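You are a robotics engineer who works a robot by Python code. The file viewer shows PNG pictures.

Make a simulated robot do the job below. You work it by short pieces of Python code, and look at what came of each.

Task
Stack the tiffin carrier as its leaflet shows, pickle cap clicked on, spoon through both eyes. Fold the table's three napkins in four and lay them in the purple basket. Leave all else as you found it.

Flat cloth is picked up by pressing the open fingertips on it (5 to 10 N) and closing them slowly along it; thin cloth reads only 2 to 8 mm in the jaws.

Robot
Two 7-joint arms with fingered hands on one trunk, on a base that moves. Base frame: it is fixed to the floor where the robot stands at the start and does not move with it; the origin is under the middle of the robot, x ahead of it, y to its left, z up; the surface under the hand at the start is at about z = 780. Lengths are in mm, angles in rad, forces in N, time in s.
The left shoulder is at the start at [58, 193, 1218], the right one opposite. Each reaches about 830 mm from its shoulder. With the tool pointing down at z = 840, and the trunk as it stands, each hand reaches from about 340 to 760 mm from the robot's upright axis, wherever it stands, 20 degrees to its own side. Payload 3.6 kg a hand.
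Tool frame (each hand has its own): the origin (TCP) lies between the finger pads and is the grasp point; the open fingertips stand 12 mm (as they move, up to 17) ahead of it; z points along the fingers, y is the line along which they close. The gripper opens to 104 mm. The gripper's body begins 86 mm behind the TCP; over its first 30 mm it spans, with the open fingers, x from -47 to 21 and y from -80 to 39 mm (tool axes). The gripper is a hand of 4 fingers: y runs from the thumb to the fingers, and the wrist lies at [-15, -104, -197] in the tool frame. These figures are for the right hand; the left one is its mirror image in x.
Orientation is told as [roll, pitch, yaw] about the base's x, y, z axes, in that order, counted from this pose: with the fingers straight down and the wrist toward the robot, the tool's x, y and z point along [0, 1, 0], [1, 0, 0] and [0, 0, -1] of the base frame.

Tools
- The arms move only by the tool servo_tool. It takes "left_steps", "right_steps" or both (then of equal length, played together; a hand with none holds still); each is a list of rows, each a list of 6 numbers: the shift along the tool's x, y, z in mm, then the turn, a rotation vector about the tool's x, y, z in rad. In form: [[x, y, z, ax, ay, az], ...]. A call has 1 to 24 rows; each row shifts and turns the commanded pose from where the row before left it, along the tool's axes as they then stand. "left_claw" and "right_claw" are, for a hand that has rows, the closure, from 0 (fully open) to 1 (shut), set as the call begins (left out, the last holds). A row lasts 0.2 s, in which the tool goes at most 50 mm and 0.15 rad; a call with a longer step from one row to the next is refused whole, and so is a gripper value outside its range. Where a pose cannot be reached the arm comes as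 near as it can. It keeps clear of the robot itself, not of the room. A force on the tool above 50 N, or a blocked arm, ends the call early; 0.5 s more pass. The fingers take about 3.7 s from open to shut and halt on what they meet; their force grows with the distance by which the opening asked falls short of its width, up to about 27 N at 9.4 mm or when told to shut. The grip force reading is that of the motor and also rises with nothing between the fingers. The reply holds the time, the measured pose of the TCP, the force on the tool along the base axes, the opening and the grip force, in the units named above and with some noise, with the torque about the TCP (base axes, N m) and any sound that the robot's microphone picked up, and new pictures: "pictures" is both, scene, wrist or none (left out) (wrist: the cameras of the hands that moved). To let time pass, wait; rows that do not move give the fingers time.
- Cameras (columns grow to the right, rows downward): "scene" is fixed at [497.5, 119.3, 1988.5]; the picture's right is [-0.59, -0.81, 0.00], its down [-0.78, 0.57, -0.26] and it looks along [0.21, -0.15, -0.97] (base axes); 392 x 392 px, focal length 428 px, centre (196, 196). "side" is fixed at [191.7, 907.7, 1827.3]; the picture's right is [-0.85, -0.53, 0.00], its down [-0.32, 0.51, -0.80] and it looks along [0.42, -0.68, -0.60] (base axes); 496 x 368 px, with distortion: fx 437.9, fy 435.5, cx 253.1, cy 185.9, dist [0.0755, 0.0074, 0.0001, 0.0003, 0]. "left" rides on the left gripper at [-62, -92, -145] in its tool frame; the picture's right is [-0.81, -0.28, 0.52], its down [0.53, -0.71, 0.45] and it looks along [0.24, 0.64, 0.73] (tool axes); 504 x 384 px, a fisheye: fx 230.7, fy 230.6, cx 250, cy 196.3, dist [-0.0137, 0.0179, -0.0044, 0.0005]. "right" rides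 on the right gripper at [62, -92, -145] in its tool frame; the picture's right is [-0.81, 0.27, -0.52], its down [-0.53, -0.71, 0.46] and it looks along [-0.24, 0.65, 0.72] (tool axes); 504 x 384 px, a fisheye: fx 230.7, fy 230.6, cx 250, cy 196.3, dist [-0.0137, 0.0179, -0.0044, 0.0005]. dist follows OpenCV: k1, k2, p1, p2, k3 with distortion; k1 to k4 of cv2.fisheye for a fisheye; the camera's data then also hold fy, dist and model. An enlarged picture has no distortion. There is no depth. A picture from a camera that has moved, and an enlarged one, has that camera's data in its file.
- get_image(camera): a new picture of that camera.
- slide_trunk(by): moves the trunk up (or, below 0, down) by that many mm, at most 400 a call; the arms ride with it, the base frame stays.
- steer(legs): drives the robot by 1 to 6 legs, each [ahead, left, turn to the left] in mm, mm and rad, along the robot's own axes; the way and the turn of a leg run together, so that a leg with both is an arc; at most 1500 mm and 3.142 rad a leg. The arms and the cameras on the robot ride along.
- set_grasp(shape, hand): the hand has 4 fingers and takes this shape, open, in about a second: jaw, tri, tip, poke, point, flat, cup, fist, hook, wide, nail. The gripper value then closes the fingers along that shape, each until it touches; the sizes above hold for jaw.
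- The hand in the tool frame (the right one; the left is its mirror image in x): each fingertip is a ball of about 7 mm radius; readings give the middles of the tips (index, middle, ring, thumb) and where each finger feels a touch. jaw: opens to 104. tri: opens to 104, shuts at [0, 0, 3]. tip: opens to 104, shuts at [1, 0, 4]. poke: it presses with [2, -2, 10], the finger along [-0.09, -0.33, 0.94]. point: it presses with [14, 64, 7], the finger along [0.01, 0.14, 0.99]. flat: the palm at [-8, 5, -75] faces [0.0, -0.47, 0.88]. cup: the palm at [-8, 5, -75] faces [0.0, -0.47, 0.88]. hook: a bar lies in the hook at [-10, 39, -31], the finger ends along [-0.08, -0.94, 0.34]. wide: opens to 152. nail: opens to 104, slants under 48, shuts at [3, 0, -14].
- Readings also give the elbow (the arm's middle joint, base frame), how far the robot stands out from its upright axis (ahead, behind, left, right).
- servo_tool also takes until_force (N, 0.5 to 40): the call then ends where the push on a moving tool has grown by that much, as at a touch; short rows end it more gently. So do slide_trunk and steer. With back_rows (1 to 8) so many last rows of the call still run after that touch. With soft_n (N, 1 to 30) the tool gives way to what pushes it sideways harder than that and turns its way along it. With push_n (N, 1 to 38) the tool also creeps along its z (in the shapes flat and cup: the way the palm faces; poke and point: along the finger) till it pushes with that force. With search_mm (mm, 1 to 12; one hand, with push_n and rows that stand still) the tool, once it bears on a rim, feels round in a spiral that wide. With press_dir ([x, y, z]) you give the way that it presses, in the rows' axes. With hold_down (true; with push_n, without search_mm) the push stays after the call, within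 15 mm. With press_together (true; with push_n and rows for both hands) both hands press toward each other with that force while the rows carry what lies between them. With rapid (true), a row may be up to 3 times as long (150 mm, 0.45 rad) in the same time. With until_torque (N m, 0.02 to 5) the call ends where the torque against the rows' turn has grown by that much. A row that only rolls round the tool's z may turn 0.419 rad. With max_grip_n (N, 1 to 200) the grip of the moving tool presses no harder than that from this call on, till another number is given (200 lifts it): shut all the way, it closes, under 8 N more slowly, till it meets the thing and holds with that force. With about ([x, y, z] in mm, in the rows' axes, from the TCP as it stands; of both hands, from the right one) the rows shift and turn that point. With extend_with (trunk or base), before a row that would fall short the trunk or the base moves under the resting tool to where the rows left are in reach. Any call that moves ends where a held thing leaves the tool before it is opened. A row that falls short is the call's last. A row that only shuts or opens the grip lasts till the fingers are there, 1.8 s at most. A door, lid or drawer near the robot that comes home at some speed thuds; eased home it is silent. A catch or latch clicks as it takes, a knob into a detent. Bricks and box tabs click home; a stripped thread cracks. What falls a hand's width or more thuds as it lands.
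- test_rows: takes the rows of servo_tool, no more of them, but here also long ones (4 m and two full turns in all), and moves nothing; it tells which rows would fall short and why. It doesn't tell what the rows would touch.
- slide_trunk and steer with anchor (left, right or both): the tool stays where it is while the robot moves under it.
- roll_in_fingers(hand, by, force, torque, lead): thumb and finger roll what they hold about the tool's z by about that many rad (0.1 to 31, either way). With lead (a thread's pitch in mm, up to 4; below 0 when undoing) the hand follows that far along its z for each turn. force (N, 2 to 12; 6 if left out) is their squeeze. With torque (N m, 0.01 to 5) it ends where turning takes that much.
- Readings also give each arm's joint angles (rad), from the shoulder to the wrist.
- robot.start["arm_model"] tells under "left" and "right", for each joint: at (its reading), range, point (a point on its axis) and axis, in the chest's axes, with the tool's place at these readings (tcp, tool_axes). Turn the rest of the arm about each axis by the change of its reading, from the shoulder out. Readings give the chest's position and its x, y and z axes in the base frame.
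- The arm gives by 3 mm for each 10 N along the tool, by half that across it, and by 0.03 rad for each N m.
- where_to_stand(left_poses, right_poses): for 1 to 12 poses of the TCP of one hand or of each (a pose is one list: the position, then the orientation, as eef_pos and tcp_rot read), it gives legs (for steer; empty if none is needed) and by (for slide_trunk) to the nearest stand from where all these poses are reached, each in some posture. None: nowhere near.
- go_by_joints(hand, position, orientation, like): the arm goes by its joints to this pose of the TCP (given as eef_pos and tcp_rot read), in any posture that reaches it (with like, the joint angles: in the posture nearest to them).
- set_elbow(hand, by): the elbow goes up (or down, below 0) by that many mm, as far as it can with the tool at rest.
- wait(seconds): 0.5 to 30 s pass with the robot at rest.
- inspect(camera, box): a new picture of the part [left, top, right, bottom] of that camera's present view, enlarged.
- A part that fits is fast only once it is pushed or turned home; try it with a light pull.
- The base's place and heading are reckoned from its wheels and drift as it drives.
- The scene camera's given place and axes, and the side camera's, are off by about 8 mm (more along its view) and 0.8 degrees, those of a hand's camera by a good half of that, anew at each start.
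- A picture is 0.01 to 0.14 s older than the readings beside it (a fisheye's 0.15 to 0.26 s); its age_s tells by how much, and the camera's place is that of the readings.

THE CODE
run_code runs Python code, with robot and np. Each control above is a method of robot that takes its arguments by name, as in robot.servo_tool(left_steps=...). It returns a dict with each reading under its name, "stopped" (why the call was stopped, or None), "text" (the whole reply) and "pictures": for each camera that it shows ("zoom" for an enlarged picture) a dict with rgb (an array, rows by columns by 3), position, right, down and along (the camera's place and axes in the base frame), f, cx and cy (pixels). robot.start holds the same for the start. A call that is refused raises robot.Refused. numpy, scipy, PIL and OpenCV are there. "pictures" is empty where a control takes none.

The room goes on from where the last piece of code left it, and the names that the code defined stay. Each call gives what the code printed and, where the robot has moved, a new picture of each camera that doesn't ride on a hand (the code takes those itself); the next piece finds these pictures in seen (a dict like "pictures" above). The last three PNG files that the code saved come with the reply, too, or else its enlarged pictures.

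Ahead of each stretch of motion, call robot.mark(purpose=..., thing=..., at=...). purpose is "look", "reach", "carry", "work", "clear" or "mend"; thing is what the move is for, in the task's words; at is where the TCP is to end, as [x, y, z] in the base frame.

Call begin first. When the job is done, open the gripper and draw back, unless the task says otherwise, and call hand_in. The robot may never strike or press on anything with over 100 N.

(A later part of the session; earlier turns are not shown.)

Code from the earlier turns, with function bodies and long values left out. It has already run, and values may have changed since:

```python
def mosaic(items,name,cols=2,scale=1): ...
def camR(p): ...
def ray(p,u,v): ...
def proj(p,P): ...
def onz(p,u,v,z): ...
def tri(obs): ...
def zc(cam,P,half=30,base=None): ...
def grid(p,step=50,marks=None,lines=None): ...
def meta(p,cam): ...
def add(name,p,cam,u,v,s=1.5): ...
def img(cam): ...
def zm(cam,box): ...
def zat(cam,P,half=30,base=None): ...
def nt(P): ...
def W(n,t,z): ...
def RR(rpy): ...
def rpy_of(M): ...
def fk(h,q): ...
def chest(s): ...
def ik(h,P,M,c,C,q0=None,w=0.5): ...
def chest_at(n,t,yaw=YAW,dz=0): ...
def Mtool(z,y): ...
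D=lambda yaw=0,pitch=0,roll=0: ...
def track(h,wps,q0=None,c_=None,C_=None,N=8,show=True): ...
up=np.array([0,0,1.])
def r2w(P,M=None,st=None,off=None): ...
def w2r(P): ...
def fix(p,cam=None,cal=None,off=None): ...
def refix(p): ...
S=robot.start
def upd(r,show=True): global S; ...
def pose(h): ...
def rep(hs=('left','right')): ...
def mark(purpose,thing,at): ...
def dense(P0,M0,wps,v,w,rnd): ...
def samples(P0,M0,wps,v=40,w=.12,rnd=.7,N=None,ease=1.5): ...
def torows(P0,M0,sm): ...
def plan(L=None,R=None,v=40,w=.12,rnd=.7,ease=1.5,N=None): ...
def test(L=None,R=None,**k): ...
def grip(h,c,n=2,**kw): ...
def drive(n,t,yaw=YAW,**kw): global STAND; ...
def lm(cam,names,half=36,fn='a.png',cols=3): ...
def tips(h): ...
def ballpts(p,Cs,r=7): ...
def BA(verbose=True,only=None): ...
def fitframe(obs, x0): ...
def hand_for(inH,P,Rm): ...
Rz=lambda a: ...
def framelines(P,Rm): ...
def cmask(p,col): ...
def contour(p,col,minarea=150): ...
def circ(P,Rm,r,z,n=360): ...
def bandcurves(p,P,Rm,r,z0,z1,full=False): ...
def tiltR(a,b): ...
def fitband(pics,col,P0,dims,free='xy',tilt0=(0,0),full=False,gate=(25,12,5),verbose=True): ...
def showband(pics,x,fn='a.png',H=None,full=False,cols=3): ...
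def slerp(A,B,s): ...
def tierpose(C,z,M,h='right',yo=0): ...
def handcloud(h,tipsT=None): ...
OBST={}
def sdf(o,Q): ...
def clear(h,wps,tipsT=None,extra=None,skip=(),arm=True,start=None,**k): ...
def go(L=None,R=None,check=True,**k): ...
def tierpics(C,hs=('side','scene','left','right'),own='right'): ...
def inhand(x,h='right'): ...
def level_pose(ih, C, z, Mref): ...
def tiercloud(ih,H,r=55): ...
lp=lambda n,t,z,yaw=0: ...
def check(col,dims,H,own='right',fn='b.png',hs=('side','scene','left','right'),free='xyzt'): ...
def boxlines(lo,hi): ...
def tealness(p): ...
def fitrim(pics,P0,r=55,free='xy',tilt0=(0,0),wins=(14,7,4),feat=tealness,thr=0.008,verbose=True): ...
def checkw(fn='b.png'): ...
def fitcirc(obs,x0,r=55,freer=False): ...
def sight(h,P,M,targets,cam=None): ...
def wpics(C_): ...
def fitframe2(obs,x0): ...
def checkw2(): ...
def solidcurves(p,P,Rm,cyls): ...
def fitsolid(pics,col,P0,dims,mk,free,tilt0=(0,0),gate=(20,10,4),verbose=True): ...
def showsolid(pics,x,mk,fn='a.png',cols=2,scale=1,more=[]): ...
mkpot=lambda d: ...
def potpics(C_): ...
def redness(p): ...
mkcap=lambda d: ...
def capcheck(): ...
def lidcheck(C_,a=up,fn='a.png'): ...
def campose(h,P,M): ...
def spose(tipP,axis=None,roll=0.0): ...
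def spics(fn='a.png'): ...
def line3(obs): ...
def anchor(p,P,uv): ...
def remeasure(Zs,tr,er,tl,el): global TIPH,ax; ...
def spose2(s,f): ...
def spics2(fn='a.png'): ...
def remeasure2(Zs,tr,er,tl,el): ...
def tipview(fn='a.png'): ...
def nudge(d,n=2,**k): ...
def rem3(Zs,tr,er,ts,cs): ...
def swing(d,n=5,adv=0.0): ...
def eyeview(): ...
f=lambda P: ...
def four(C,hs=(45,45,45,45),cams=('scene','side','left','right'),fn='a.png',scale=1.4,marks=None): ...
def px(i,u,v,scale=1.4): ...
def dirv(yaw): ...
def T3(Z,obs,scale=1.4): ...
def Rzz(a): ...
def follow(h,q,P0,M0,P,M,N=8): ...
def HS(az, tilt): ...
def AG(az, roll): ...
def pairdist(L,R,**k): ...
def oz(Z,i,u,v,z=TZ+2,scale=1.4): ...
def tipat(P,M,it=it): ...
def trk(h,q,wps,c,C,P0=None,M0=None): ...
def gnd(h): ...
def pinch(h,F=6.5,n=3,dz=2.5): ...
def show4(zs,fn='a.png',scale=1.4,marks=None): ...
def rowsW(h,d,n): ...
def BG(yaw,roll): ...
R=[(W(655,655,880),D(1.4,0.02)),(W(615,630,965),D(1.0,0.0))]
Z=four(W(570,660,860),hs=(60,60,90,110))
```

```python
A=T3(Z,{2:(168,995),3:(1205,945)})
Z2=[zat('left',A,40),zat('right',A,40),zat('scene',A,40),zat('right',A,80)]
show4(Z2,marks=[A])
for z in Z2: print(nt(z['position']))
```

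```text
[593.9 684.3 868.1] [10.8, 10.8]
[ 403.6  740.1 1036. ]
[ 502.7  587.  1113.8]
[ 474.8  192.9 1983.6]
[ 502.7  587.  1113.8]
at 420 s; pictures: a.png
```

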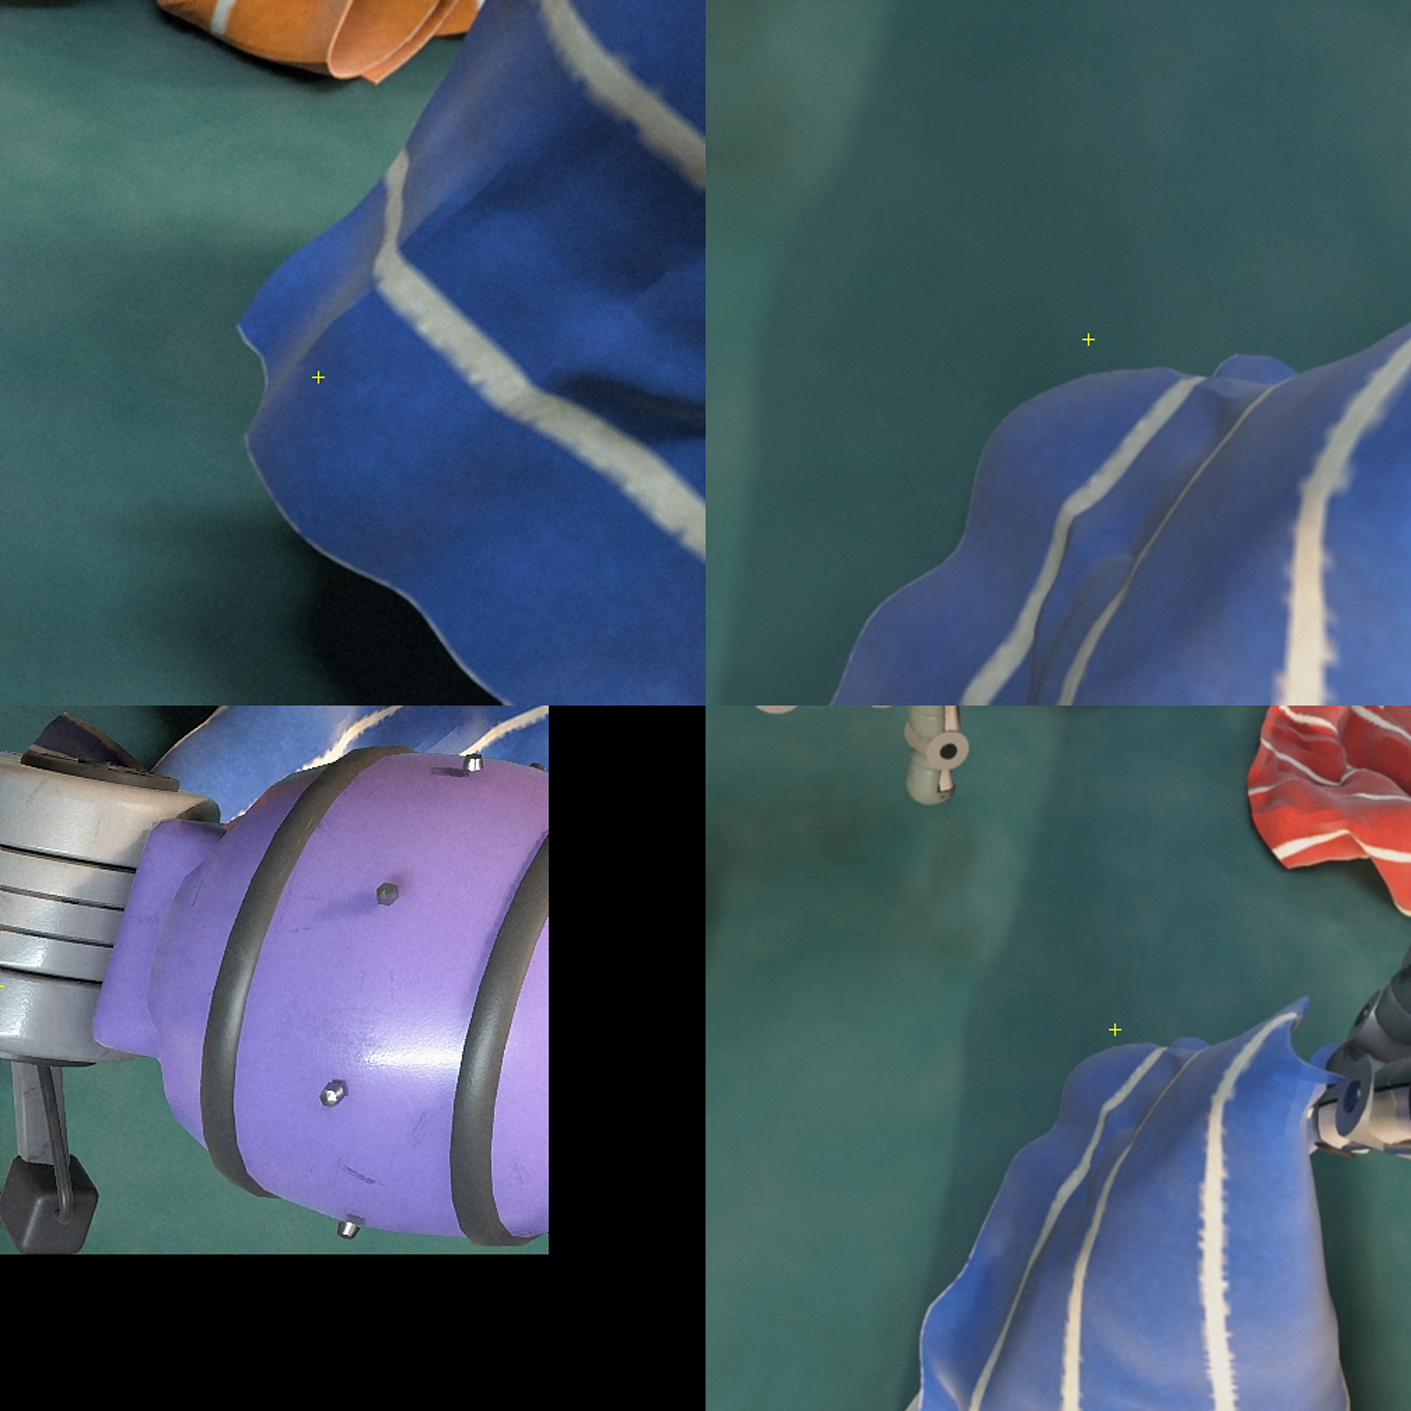

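```python
A=T3(Z2,{0:(238,325),1:(1235,355)})
s1=T3(Z2,{0:(380,270),1:(1200,378)})
s1=T3(Z2,{0:(403,152),1:(1230,385)})
s1=T3(Z2,{0:(246,440),1:(1090,372)})
s1=T3(Z2,{0:(300,530),1:(990,430)})
s1=T3(Z2,{0:(410,598),1:(960,550)})
s1=T3(Z,{2:(345,765),3:(1312,922)})
s1=T3(Z,{2:(262,855),3:(1262,940)})
s1=T3(Z,{2:(265,1145),3:(1100,1145)})
print(np.linalg.norm(A-pose('right')[0]))
```

```text
[626.2 689.2 849.6] [0.7, 0.7]
[607.7 675.3 876. ] [0.6, 0.6]
[608.9 672.7 891.2] [5.2, 5.2]
[603.2 688.7 844.8] [1.3, 1.3]
[588.  681.  840.4] [1.4, 1.4]
[583.9 663.8 831.6] [0.4, 0.4]
[606.2 654.7 954.8] [1.4, 1.4]
[601.9 664.8 923.6] [8.9, 8.9]
[560.2 612.2 802.5] [32.2, 32.2]
129.29639370521488
at 420 s; pictures: none, as the robot has not moved
```

```python
for yw,rl in [(-0.3,1.0),(-0.5,1.0),(0,1.0),(-0.3,1.2)]:
    L=[(W(615,775,868),BG(yw,rl))]
    clear('left',L,v=30); test(L=L,v=30)
    print(nt(L[0][0]+L[0][1]@np.array([-62,-92,-145.])))
R=[(W(610,630,985),D(1.45,0.0))]
clear('right',R); test(R=R)
```

```text
left 9 rows; clearances {'basket': (39, 8, 36)} max q4 2.37 ikerr 0.0
9 rows every row is in reach
left fingertips at the last pose, as now bent (base frame): [[769.0, 644.0, 866.0], [748.0, 707.0, 886.0], [753.0, 723.0, 877.0], [690.0, 684.0, 866.0]]
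[553.3 886.7 998.5]
left 10 rows; clearances {'basket': (42, 9, 38)} max q4 2.38 ikerr 0.0
10 rows every row is in reach
left fingertips at the last pose, as now bent (base frame): [[764.0, 636.0, 866.0], [756.0, 703.0, 886.0], [764.0, 718.0, 877.0], [695.0, 691.0, 866.0]]
[576.7 896.8 998.5]
left 7 rows; clearances {'basket': (39, 6, 34)} max q4 2.37 ikerr 0.0
7 rows every row is in reach
left fingertips at the last pose, as now bent (base frame): [[774.0, 655.0, 866.0], [735.0, 710.0, 886.0], [735.0, 727.0, 877.0], [687.0, 670.0, 866.0]]
[523.  863.5 998.5]
left 10 rows; clearances {'basket': (17, 9, 36)} max q4 2.38 ikerr 0.0
10 rows every row is in reach
left fingertips at the last pose, as now bent (base frame): [[769.0, 643.0, 867.0], [749.0, 710.0, 877.0], [753.0, 724.0, 865.0], [690.0, 683.0, 867.0]]
[560.4 909.8 978.3]
right 6 rows; clearances {} max q4 2.06 ikerr 0.0
6 rows every row is in reach
right fingertips at the last pose, as now bent (base frame): [[704.0, 531.0, 980.0], [710.0, 519.0, 1044.0], [725.0, 512.0, 1051.0], [701.0, 518.0, 981.0]]
at 420 s; pictures: scene, side
```

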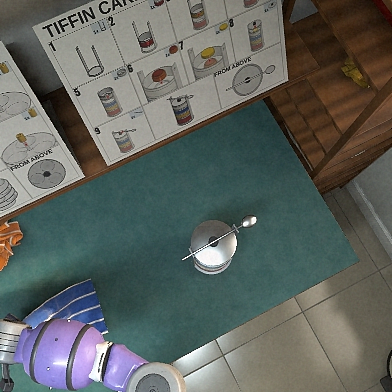

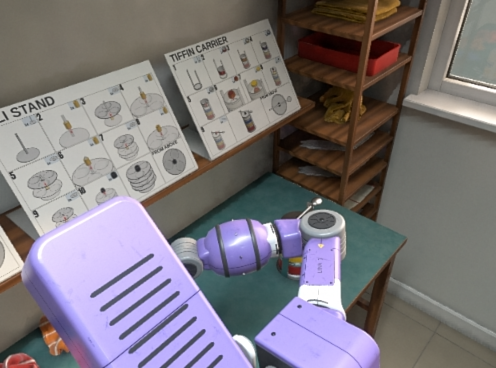

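```python
L=[(W(615,770,868),BG(-0.4,1.05))]
mark('reach','blue napkin',L[-1][0])
go(L,R,v=30,hold=2)
Z=[zat('left',W(615,660,870),70),zat('right',W(600,660,870),70),img('left'),img('right')]
show4(Z)
```

```text
left nt [614.9 770.2 868.6] rpy [-1.047, -0.004, -0.397] F [ 1.2  0.5 -0.2] T [-0.05, 0.07, -0.2] open 76.0 g 0.2 q [1.88, 0.6, -2.37, 1.67, 1.24, 0.42, 1.31] el [ 508.  1135.7 1171. ]
right nt [609.7 629.7 984.8] rpy [-0.003, -0.002, 1.443] F [0.  0.  0.2] T [-0.03, 0.0, -0.02] open 0.0 g 19.6 q [1.85, 1.09, -1.52, 1.91, 1.92, -1.02, -0.75] el [ 395.   330.7 1197. ]
t 422.8 stopped: None [('left_mean force', [1.12, 0.33, -0.22]), ('right_mean force', [-0.03, 0.04, 0.2]), ("left joints allow a turn about the tool's z of", [1.571, -0.698]), ("right joints allow a turn about the tool's z of", [3.142, -2.618])]
at 423 s; pictures: scene, side, a.png
```

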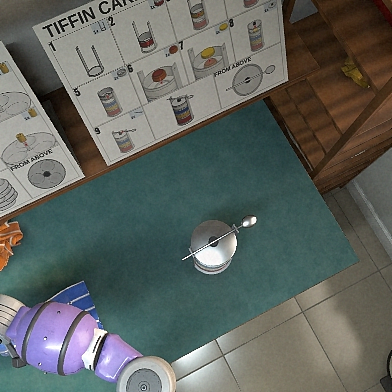

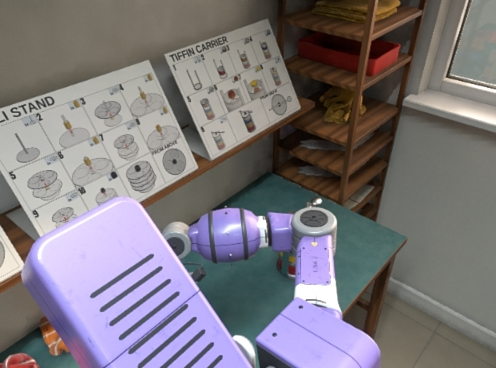

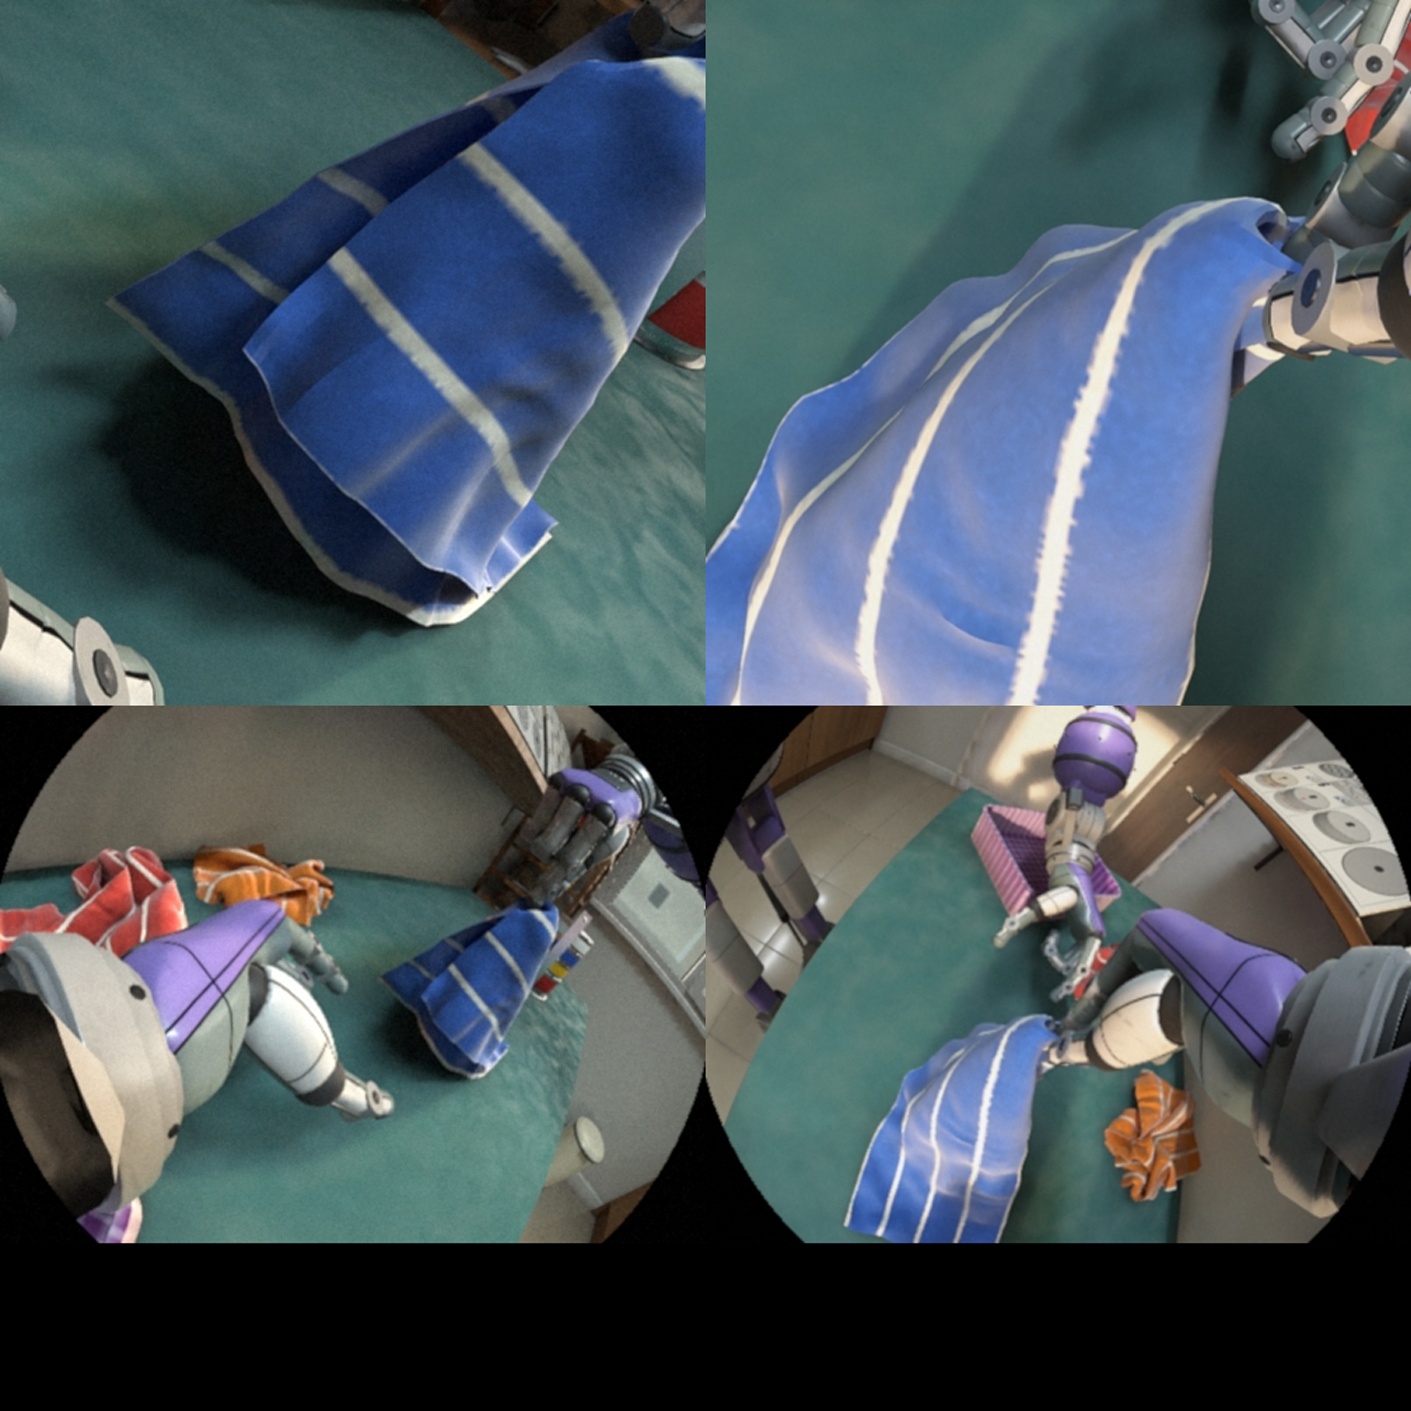

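```python
def rayp(z,i,u,v):
    a=onz(z,*px(i,u,v,1.4),800.); c=np.array(z['position']); d=(a-c)/np.linalg.norm(a-c)
    if d@np.array(z['along'])<0: d=-d
    return c,d
PR=pose('right')[0]
for nm,uv in [('top',(245,350)),('top1',(335,250)),('top2',(467,147)),('low',(105,302)),('low1',(207,243)),('low2',(320,172))]:
    c,d=rayp(Z[0],0,*uv); print(nm,[ (s,nt(c+d*s).round().tolist(),round(np.linalg.norm(c+d*s-PR))) for s in (220,240,260,280,300)])
T3(Z,{0:(280,410),1:(1055,228)})
T3(Z,{0:(430,568),1:(800,397)})
T3(Z,{0:(355,505),1:(960,283)})
```

```text
top [(220, [611.0, 718.0, 889.0], 130), (240, [615.0, 701.0, 879.0], 128), (260, [619.0, 684.0, 869.0], 128), (280, [624.0, 668.0, 859.0], 132), (300, [628.0, 651.0, 849.0], 139)]
top1 [(220, [614.0, 705.0, 915.0], 103), (240, [618.0, 688.0, 907.0], 97), (260, [623.0, 670.0, 899.0], 95), (280, [627.0, 652.0, 892.0], 97), (300, [632.0, 634.0, 884.0], 103)]
top2 [(220, [610.0, 694.0, 946.0], 75), (240, [615.0, 675.0, 941.0], 64), (260, [619.0, 656.0, 936.0], 57), (280, [623.0, 637.0, 931.0], 56), (300, [627.0, 619.0, 926.0], 63)]
low [(220, [638.0, 733.0, 880.0], 150), (240, [645.0, 718.0, 869.0], 149), (260, [651.0, 703.0, 858.0], 152), (280, [658.0, 687.0, 847.0], 157), (300, [665.0, 672.0, 837.0], 164)]
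low1 [(220, [633.0, 718.0, 901.0], 124), (240, [639.0, 702.0, 892.0], 121), (260, [645.0, 685.0, 883.0], 121), (280, [652.0, 668.0, 874.0], 125), (300, [658.0, 652.0, 865.0], 131)]
low2 [(220, [627.0, 705.0, 925.0], 98), (240, [633.0, 687.0, 918.0], 91), (260, [639.0, 670.0, 911.0], 88), (280, [645.0, 652.0, 905.0], 90), (300, [650.0, 634.0, 898.0], 96)]
[592.1 683.3 862. ] [10.6, 10.6]
[543.  620.6 826.4] [6.1, 6.1]
[568.9 660.7 846.6] [5.8, 5.8]
at 423 s; pictures: none, as the robot has not moved
```

```python
def curvematch(za,ia,pa,zb,ib,pb,scale=1.4):
    pb=np.array(pb,float); dn=np.concatenate([np.linspace(pb[k],pb[k+1],30) for k in range(len(pb)-1)])
    out=[]
    for u,v in pa:
        best=None
        for k,(x,y) in enumerate(dn):
            P,e=tri([(za,*px(ia,u,v,scale)),(zb,*px(ib,x,y,scale))])
            if best is None or e[0]<best[0]: best=(e[0],P,(round(x),round(y)))
        print((u,v),'->',best[2],nt(best[1]).round(),best[0]); out.append(best[1])
    return out
hemL=[(245,350),(268,382),(280,415),(320,465),(355,500),(395,535),(430,568),(470,590)]
hemR=[(1100,228),(1070,225),(1045,233),(1015,272),(960,283),(900,335),(850,375),(800,397),(770,445),(740,510)]
_=curvematch(Z[1],1,hemR,Z[0],0,hemL)
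_=curvematch(Z[1],1,[(1135,235),(1090,250),(1050,262),(1020,290),(990,320),(935,370)],Z[0],0,[(335,255),(420,355),(500,440),(525,500)])
_=curvematch(Z[1],1,[(1135,235),(1090,255),(1020,305),(960,375)],Z[0],0,[(467,150),(550,240),(600,295),(622,345)])
```

```text
(1100, 228) -> (298, 437) [594. 687. 865.] 0.0
(1070, 225) -> (322, 467) [585. 684. 863.] 0.0
(1045, 233) -> (341, 486) [579. 680. 860.] 0.1
(1015, 272) -> (351, 496) [576. 668. 853.] 0.1
(960, 283) -> (394, 534) [563. 659. 850.] 0.1
(900, 335) -> (419, 558) [554. 642. 840.] 0.1
(850, 375) -> (441, 574) [546. 629. 833.] 0.1
(800, 397) -> (470, 590) [537. 620. 831.] 0.5
(770, 445) -> (470, 590) [536. 607. 824.] 0.6
(740, 510) -> (466, 588) [536. 592. 814.] 0.1
(1135, 235) -> (402, 334) [596. 672. 897.] 0.0
(1090, 250) -> (434, 370) [586. 664. 893.] 0.1
(1050, 262) -> (459, 396) [578. 658. 890.] 0.2
(1020, 290) -> (472, 411) [574. 649. 885.] 0.2
(990, 320) -> (486, 425) [569. 640. 881.] 0.2
(935, 370) -> (503, 448) [562. 626. 873.] 0.1
(1135, 235) -> (564, 255) [586. 653. 931.] 0.1
(1090, 255) -> (590, 284) [578. 646. 927.] 0.1
(1020, 305) -> (613, 324) [568. 631. 920.] 0.1
(960, 375) -> (622, 345) [563. 614. 912.] 0.5
at 423 s; pictures: none, as the robot has not moved
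```

```python
Zp=[zat('left',PR-15*up,35),zat('right',PR-5*up,35),zat('left',W(635,680,880),42),zat('scene',W(600,560,850),50)]
show4(Zp,fn='a.png')
```

```text
at 423 s; pictures: a.png
```

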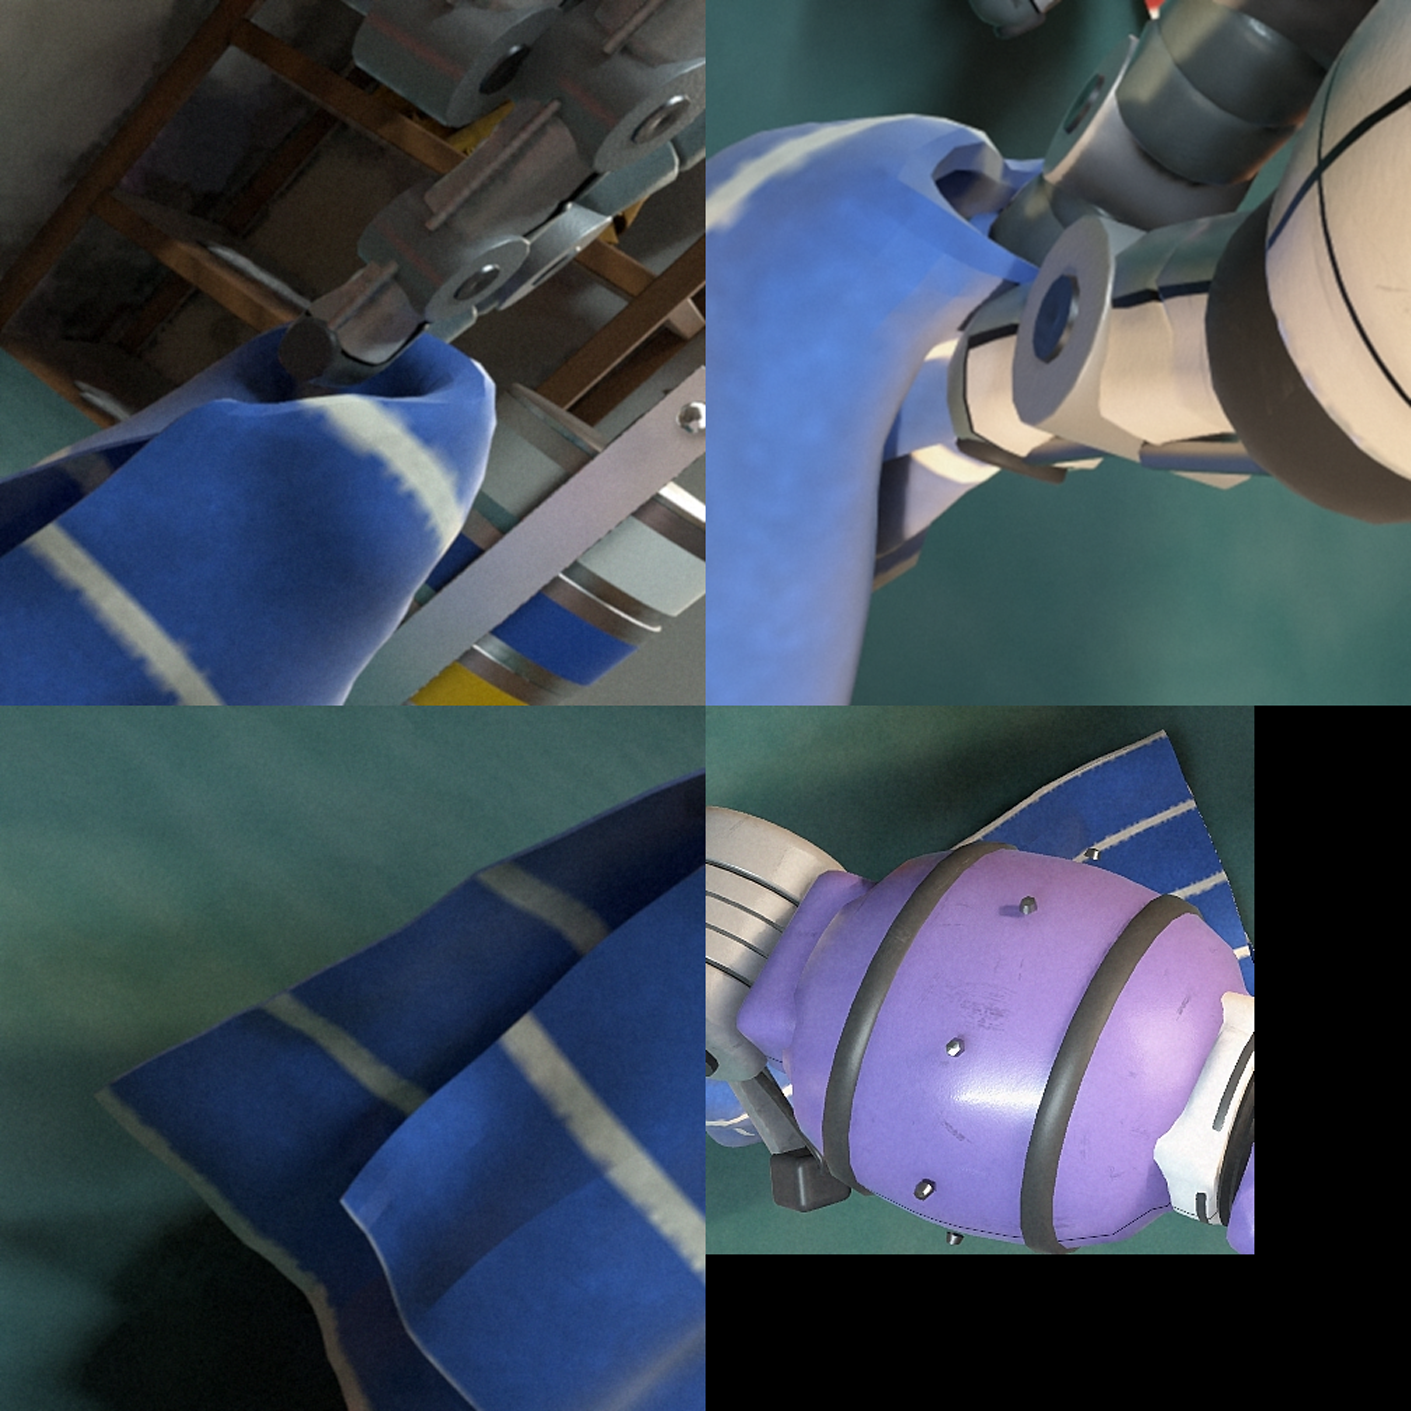

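```python
for P,M in [(W(645,635,1005),D(1.45,0,-0.8)),(W(635,630,1005),D(1.45,0,-0.7)),(W(645,630,1005),D(1.2,0,-0.8)),(W(645,630,1005),D(1.7,0,-0.8))]:
    R=[(P,M)]
    clear('right',R); test(R=R); print(nt(P+M@np.array([-15,-104,-197.])),nt(P+M@np.array([62,-92,-145.])))
```

```text
right 9 rows; clearances {} max q4 2.34 ikerr 0.0
9 rows every row is in reach
right fingertips at the last pose, as now bent (base frame): [[743.0, 528.0, 1001.0], [703.0, 531.0, 1052.0], [709.0, 527.0, 1069.0], [740.0, 517.0, 1003.0]]
[ 502.6  547.5 1153. ] [ 487.8  561.4 1061.5]
right 8 rows; clearances {} max q4 2.32 ikerr 0.0
8 rows every row is in reach
right fingertips at the last pose, as now bent (base frame): [[732.0, 525.0, 1001.0], [697.0, 526.0, 1056.0], [704.0, 522.0, 1072.0], [729.0, 514.0, 1002.0]]
[ 507.9  540.7 1165.3] [ 484.1  555.6 1076. ]
right 9 rows; clearances {} max q4 2.41 ikerr 0.0
9 rows every row is in reach
right fingertips at the last pose, as now bent (base frame): [[744.0, 522.0, 1001.0], [705.0, 535.0, 1052.0], [710.0, 529.0, 1069.0], [737.0, 512.0, 1003.0]]
[ 485.3  580.5 1153. ] [ 474.5  597.6 1061.5]
right 9 rows; clearances {} max q4 2.21 ikerr 0.0
9 rows every row is in reach
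right fingertips at the last pose, as now bent (base frame): [[741.0, 524.0, 1001.0], [701.0, 517.0, 1052.0], [708.0, 515.0, 1069.0], [740.0, 512.0, 1003.0]]
[ 528.6  510.  1153. ] [ 510.9  519.8 1061.5]
at 423 s; pictures: scene, side
```

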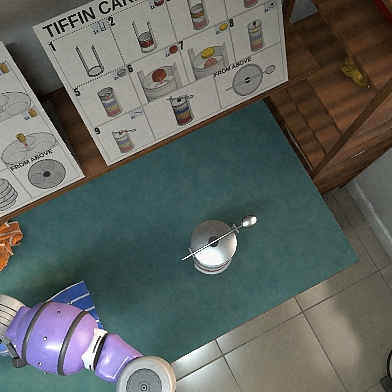

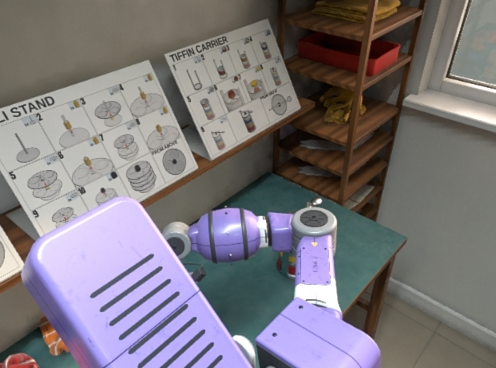

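```python
R=[(W(635,635,1005),D(1.55,0,-0.85))]
clear('right',R)
mark('work','blue napkin',R[-1][0])
go(R=R,hold=2)
Z=[zat('left',W(630,660,900),75),zat('right',W(620,660,890),75),img('left'),img('right')]
show4(Z)
```

```text
right 9 rows; clearances {} max q4 2.35 ikerr 0.0
right nt [ 635.   635.7 1005.9] rpy [-0.847, -0.004, 1.551] F [-0.1 -0.   0.1] T [-0.01, 0.02, -0.02] open 0.0 g 20.3 q [1.7, 1.31, -1.54, 2.35, 0.86, -0.5, -0.5] el [ 327.   299.2 1189. ]
t 425.4 stopped: None [('left_mean force', [1.34, 0.19, -0.2]), ('right_mean force', [-0.06, -0.02, 0.04]), ("right joints allow a turn about the tool's z of", [3.665, -3.84])]
at 426 s; pictures: scene, side, a.png
```

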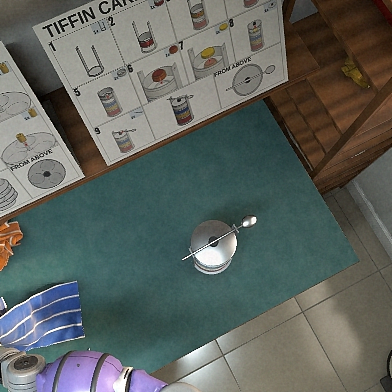

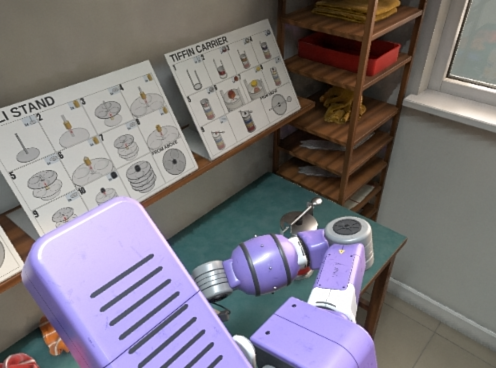

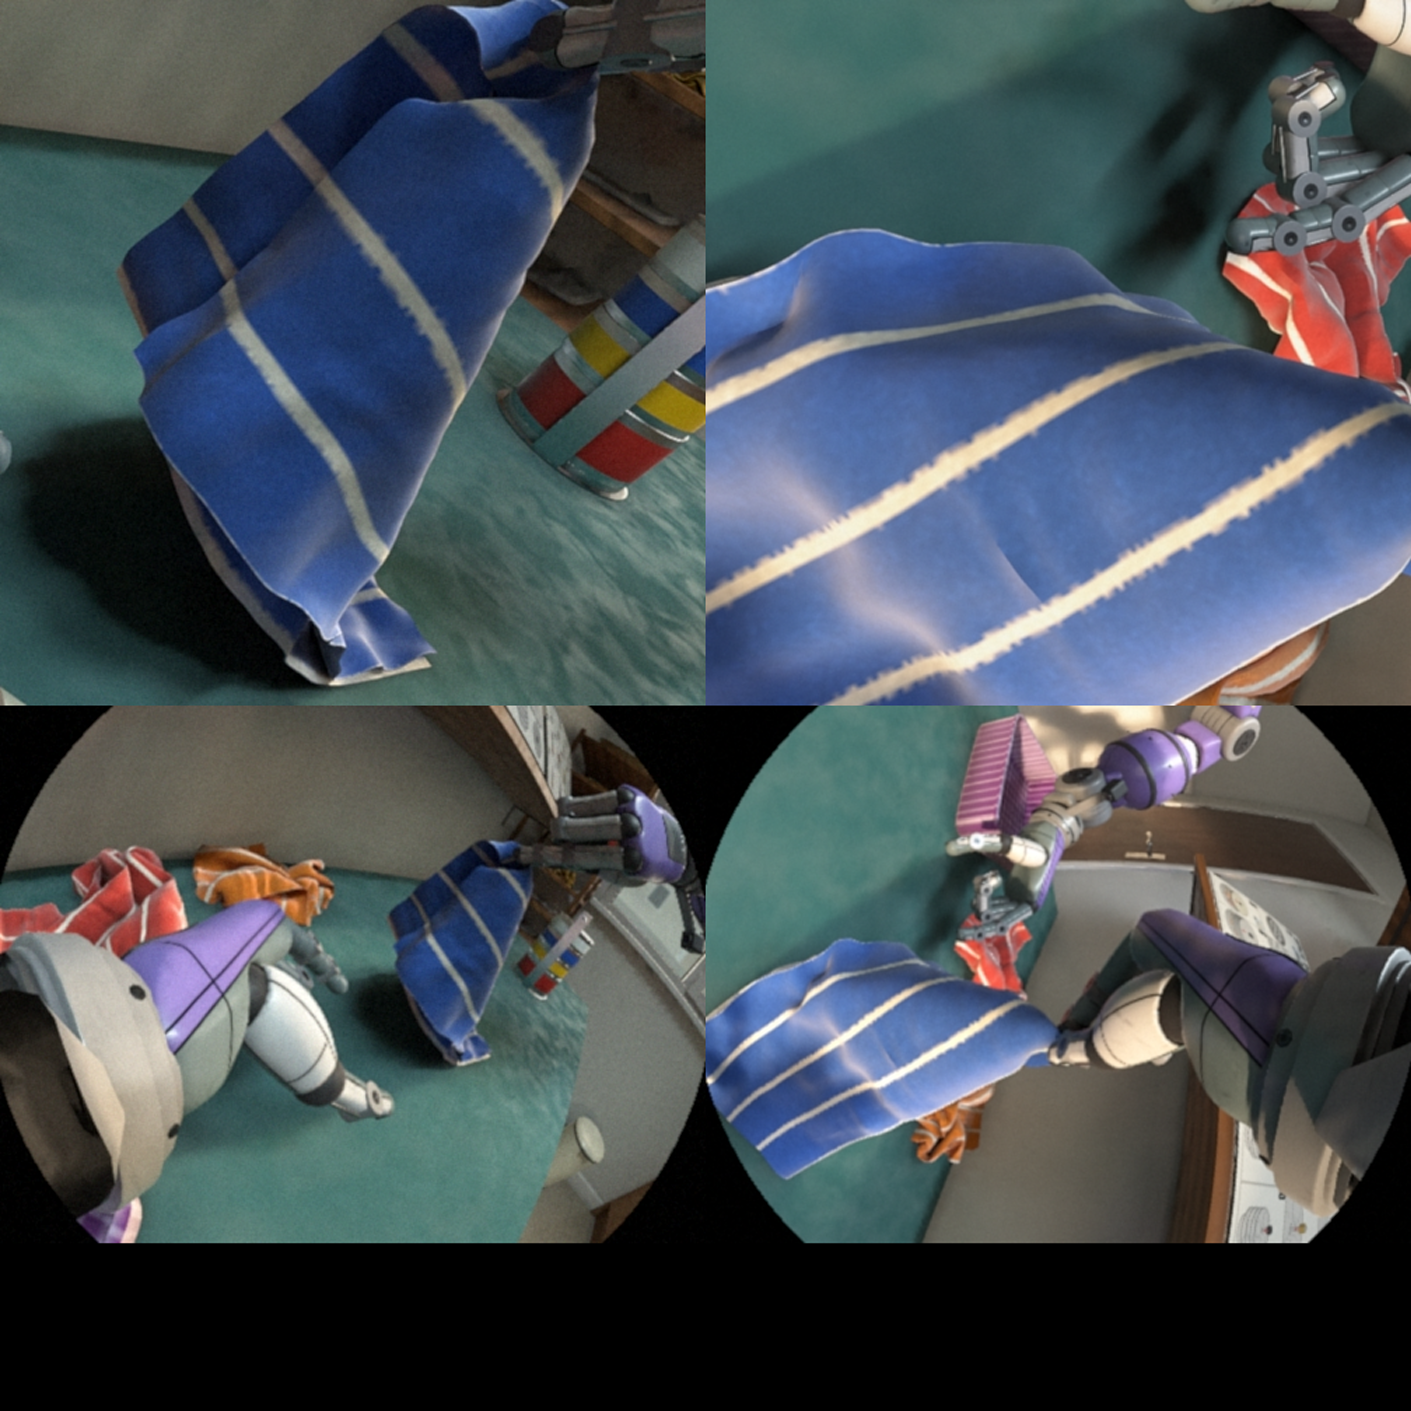

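```python
PR=pose('right')[0]
for nm,uv in [('top',(135,350)),('top1',(230,285)),('top2',(322,180)),('top3',(470,102)),('low',(120,268)),('low1',(187,203)),('low2',(275,125)),('low3',(392,30))]:
    c,d=rayp(Z[0],0,*uv); print(nm,[ (s,nt(c+d*s).round().tolist(),round(np.linalg.norm(c+d*s-PR))) for s in (240,260,280,300,320)])
hemL=[(135,350),(146,378),(140,402),(170,460),(215,520),(275,592),(310,615),(325,645)]
_=curvematch(Z[1],1,[(1100,272),(1070,250),(1030,243),(950,243),(900,240),(870,230),(830,235),(780,265),(710,285)],Z[0],0,hemL)
_=curvematch(Z[1],1,[(1150,312),(1110,299),(1050,307),(950,327),(850,340),(780,370),(710,400)],Z[0],0,[(230,285),(236,322),(290,400),(340,465),(355,510),(382,555)])
_=curvematch(Z[1],1,[(1230,347),(1160,358),(1100,385),(1000,440),(900,500)],Z[0],0,[(322,180),(370,245),(420,315),(460,390)])
_=curvematch(Z[1],1,[(1400,410),(1340,440),(1260,490),(1200,525)],Z[0],0,[(470,102),(520,140),(548,175),(558,205)])
```

```text
top [(240, [654.0, 707.0, 893.0], 135), (260, [662.0, 691.0, 884.0], 137), (280, [669.0, 675.0, 875.0], 141), (300, [677.0, 659.0, 866.0], 148), (320, [684.0, 643.0, 857.0], 157)]
top1 [(240, [649.0, 693.0, 918.0], 106), (260, [656.0, 676.0, 912.0], 105), (280, [663.0, 658.0, 905.0], 107), (300, [670.0, 641.0, 898.0], 114), (320, [678.0, 624.0, 891.0], 123)]
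top2 [(240, [650.0, 684.0, 951.0], 75), (260, [657.0, 665.0, 946.0], 70), (280, [664.0, 647.0, 942.0], 71), (300, [672.0, 629.0, 938.0], 77), (320, [679.0, 611.0, 934.0], 88)]
top3 [(240, [636.0, 674.0, 982.0], 45), (260, [642.0, 655.0, 980.0], 33), (280, [649.0, 636.0, 979.0], 31), (300, [655.0, 617.0, 977.0], 40), (320, [661.0, 598.0, 976.0], 55)]
low [(240, [671.0, 709.0, 907.0], 128), (260, [680.0, 693.0, 899.0], 129), (280, [689.0, 676.0, 892.0], 133), (300, [698.0, 660.0, 884.0], 140), (320, [707.0, 644.0, 876.0], 149)]
low1 [(240, [670.0, 699.0, 929.0], 106), (260, [679.0, 682.0, 923.0], 105), (280, [688.0, 665.0, 917.0], 108), (300, [697.0, 648.0, 911.0], 114), (320, [706.0, 631.0, 905.0], 123)]
low2 [(240, [666.0, 690.0, 955.0], 81), (260, [675.0, 672.0, 951.0], 77), (280, [684.0, 655.0, 947.0], 78), (300, [692.0, 637.0, 944.0], 85), (320, [701.0, 619.0, 940.0], 95)]
low3 [(240, [659.0, 682.0, 985.0], 57), (260, [667.0, 664.0, 984.0], 48), (280, [675.0, 646.0, 982.0], 48), (300, [683.0, 627.0, 981.0], 55), (320, [691.0, 609.0, 980.0], 67)]
(1100, 272) -> (206, 508) [616. 687. 863.] 0.1
(1070, 250) -> (229, 537) [605. 685. 861.] 0.2
(1030, 243) -> (250, 562) [598. 678. 856.] 0.0
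(950, 243) -> (279, 594) [587. 664. 847.] 0.1
(900, 240) -> (304, 611) [579. 656. 844.] 0.0
(870, 230) -> (316, 626) [574. 653. 842.] 0.0
(830, 235) -> (320, 636) [571. 647. 837.] 0.0
(780, 265) -> (319, 634) [572. 636. 831.] 0.0
(710, 285) -> (323, 642) [569. 626. 823.] 0.0
(1150, 312) -> (312, 429) [613. 669. 895.] 0.1
(1110, 299) -> (337, 461) [603. 664. 891.] 0.1
(1050, 307) -> (348, 488) [597. 653. 883.] 0.1
(950, 327) -> (362, 521) [589. 637. 870.] 0.0
(850, 340) -> (378, 549) [580. 622. 861.] 0.1
(780, 370) -> (382, 555) [578. 611. 854.] 0.3
(710, 400) -> (382, 555) [578. 600. 848.] 1.5
(1230, 347) -> (434, 341) [608. 655. 931.] 0.2
(1160, 358) -> (456, 382) [598. 642. 923.] 0.1
(1100, 385) -> (460, 390) [596. 630. 917.] 1.6
(1000, 440) -> (460, 390) [596. 610. 909.] 5.1
(900, 500) -> (460, 390) [596. 591. 902.] 7.9
(1400, 410) -> (546, 173) [618. 650. 977.] 0.0
(1340, 440) -> (558, 205) [612. 635. 970.] 1.3
(1260, 490) -> (558, 205) [613. 618. 964.] 6.7
(1200, 525) -> (558, 205) [612. 606. 960.] 10.4
at 426 s; pictures: none, as the robot has not moved
```

```python
for yw,rl in [(-0.85,1.25),(-0.85,1.1),(-0.7,1.2)]:
    M=BG(yw,rl); G=W(667,656,890); Pp=G-70*M[:,2]
    L=[(W(680,755,890),BG(-0.6,1.15)),(Pp,M),(G,M)]
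    clear('left',L,v=30); test(L=L,v=30); print(nt(Pp),nt(Pp+M@np.array([-62,-92,-145.])),nt(Pp+M@np.array([15,-104,-197.])))
print(S['left_fingertips'])
```

```text
left 9 rows; clearances {'basket': (39, 0, 38)} max q4 1.61 ikerr 10.0
9 rows left hand would fall short: row 6 (row 6: the arm is stretched; short by 17.0 mm and 0.052 rad; another posture of the arm reaches the last pose; with extend_with the robot looks for a place from which the rows are in reach)
left fingertips at the last pose, as now bent (base frame): [[783.0, 501.0, 889.0], [802.0, 568.0, 896.0], [812.0, 578.0, 884.0], [738.0, 576.0, 889.0]]
[716.9 699.8 912.1] [ 744.9  846.9 1016.6] [792.3 904.5 960. ]
left 9 rows; clearances {'basket': (39, 0, 38)} max q4 1.61 ikerr 0.0
9 rows every row is in reach
left fingertips at the last pose, as now bent (base frame): [[784.0, 501.0, 888.0], [801.0, 567.0, 903.0], [813.0, 578.0, 893.0], [738.0, 576.0, 889.0]]
[713.9 697.2 921.8] [ 729.1  833.  1042.8] [782.2 895.7 997.7]
left 9 rows; clearances {'basket': (39, 0, 38)} max q4 1.61 ikerr 0.0
9 rows every row is in reach
left fingertips at the last pose, as now bent (base frame): [[789.0, 504.0, 888.0], [797.0, 573.0, 898.0], [806.0, 585.0, 887.0], [733.0, 572.0, 889.0]]
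[709.  705.9 915.4] [ 711.3  851.4 1025.7] [751.3 917.5 972.8]
[[0.3, 43.3, 3.6], [8.6, -4.4, -46.9], [24.3, -6.6, -55.5], [-0.4, -44.9, 2.8]]
at 426 s; pictures: scene, side
```

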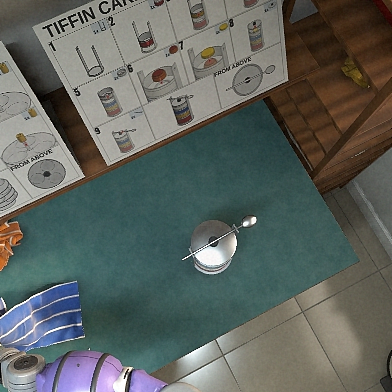

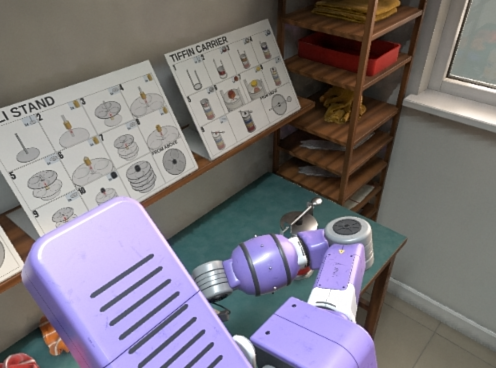

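```python
M=BG(-0.78,1.15); G=W(667,656,890); Pp=G-70*M[:,2]
L=[(W(682,755,892),BG(-0.6,1.12)),(Pp,M)]
clear('left',L,v=30)
mark('reach','blue napkin',G)
Zold=Z
go(L=L,lc=0.0,v=30,hold=2)
Z=[Zold[0],zat('left',W(670,660,900),75),img('left'),img('right')]
show4(Z)
print(S['left_fingertips'])
```

```text
left 7 rows; clearances {'basket': (39, 0, 38)} max q4 1.62 ikerr 0.0
left nt [712.1 701.5 918.3] rpy [-1.148, 0.004, -0.779] F [ 1.5 -0.2  0. ] T [0.02, 0.06, -0.21] open 99.2 g 0.0 q [1.75, 0.06, -2.34, 0.52, 0.47, 1.16, 2.39] el [ 538.9  971.4 1127. ]
t 428.2 stopped: None [('left_mean force', [1.66, -0.35, 0.21]), ('right_mean force', [-0.2, 0.14, 0.25]), ("left joints allow a turn about the tool's z of", [0.0, -0.524])]
[[0.1, 58.2, 2.0], [8.6, -4.4, -46.9], [24.3, -6.6, -55.5], [0.0, -58.5, 1.3]]
at 428 s; pictures: scene, side, a.png
```

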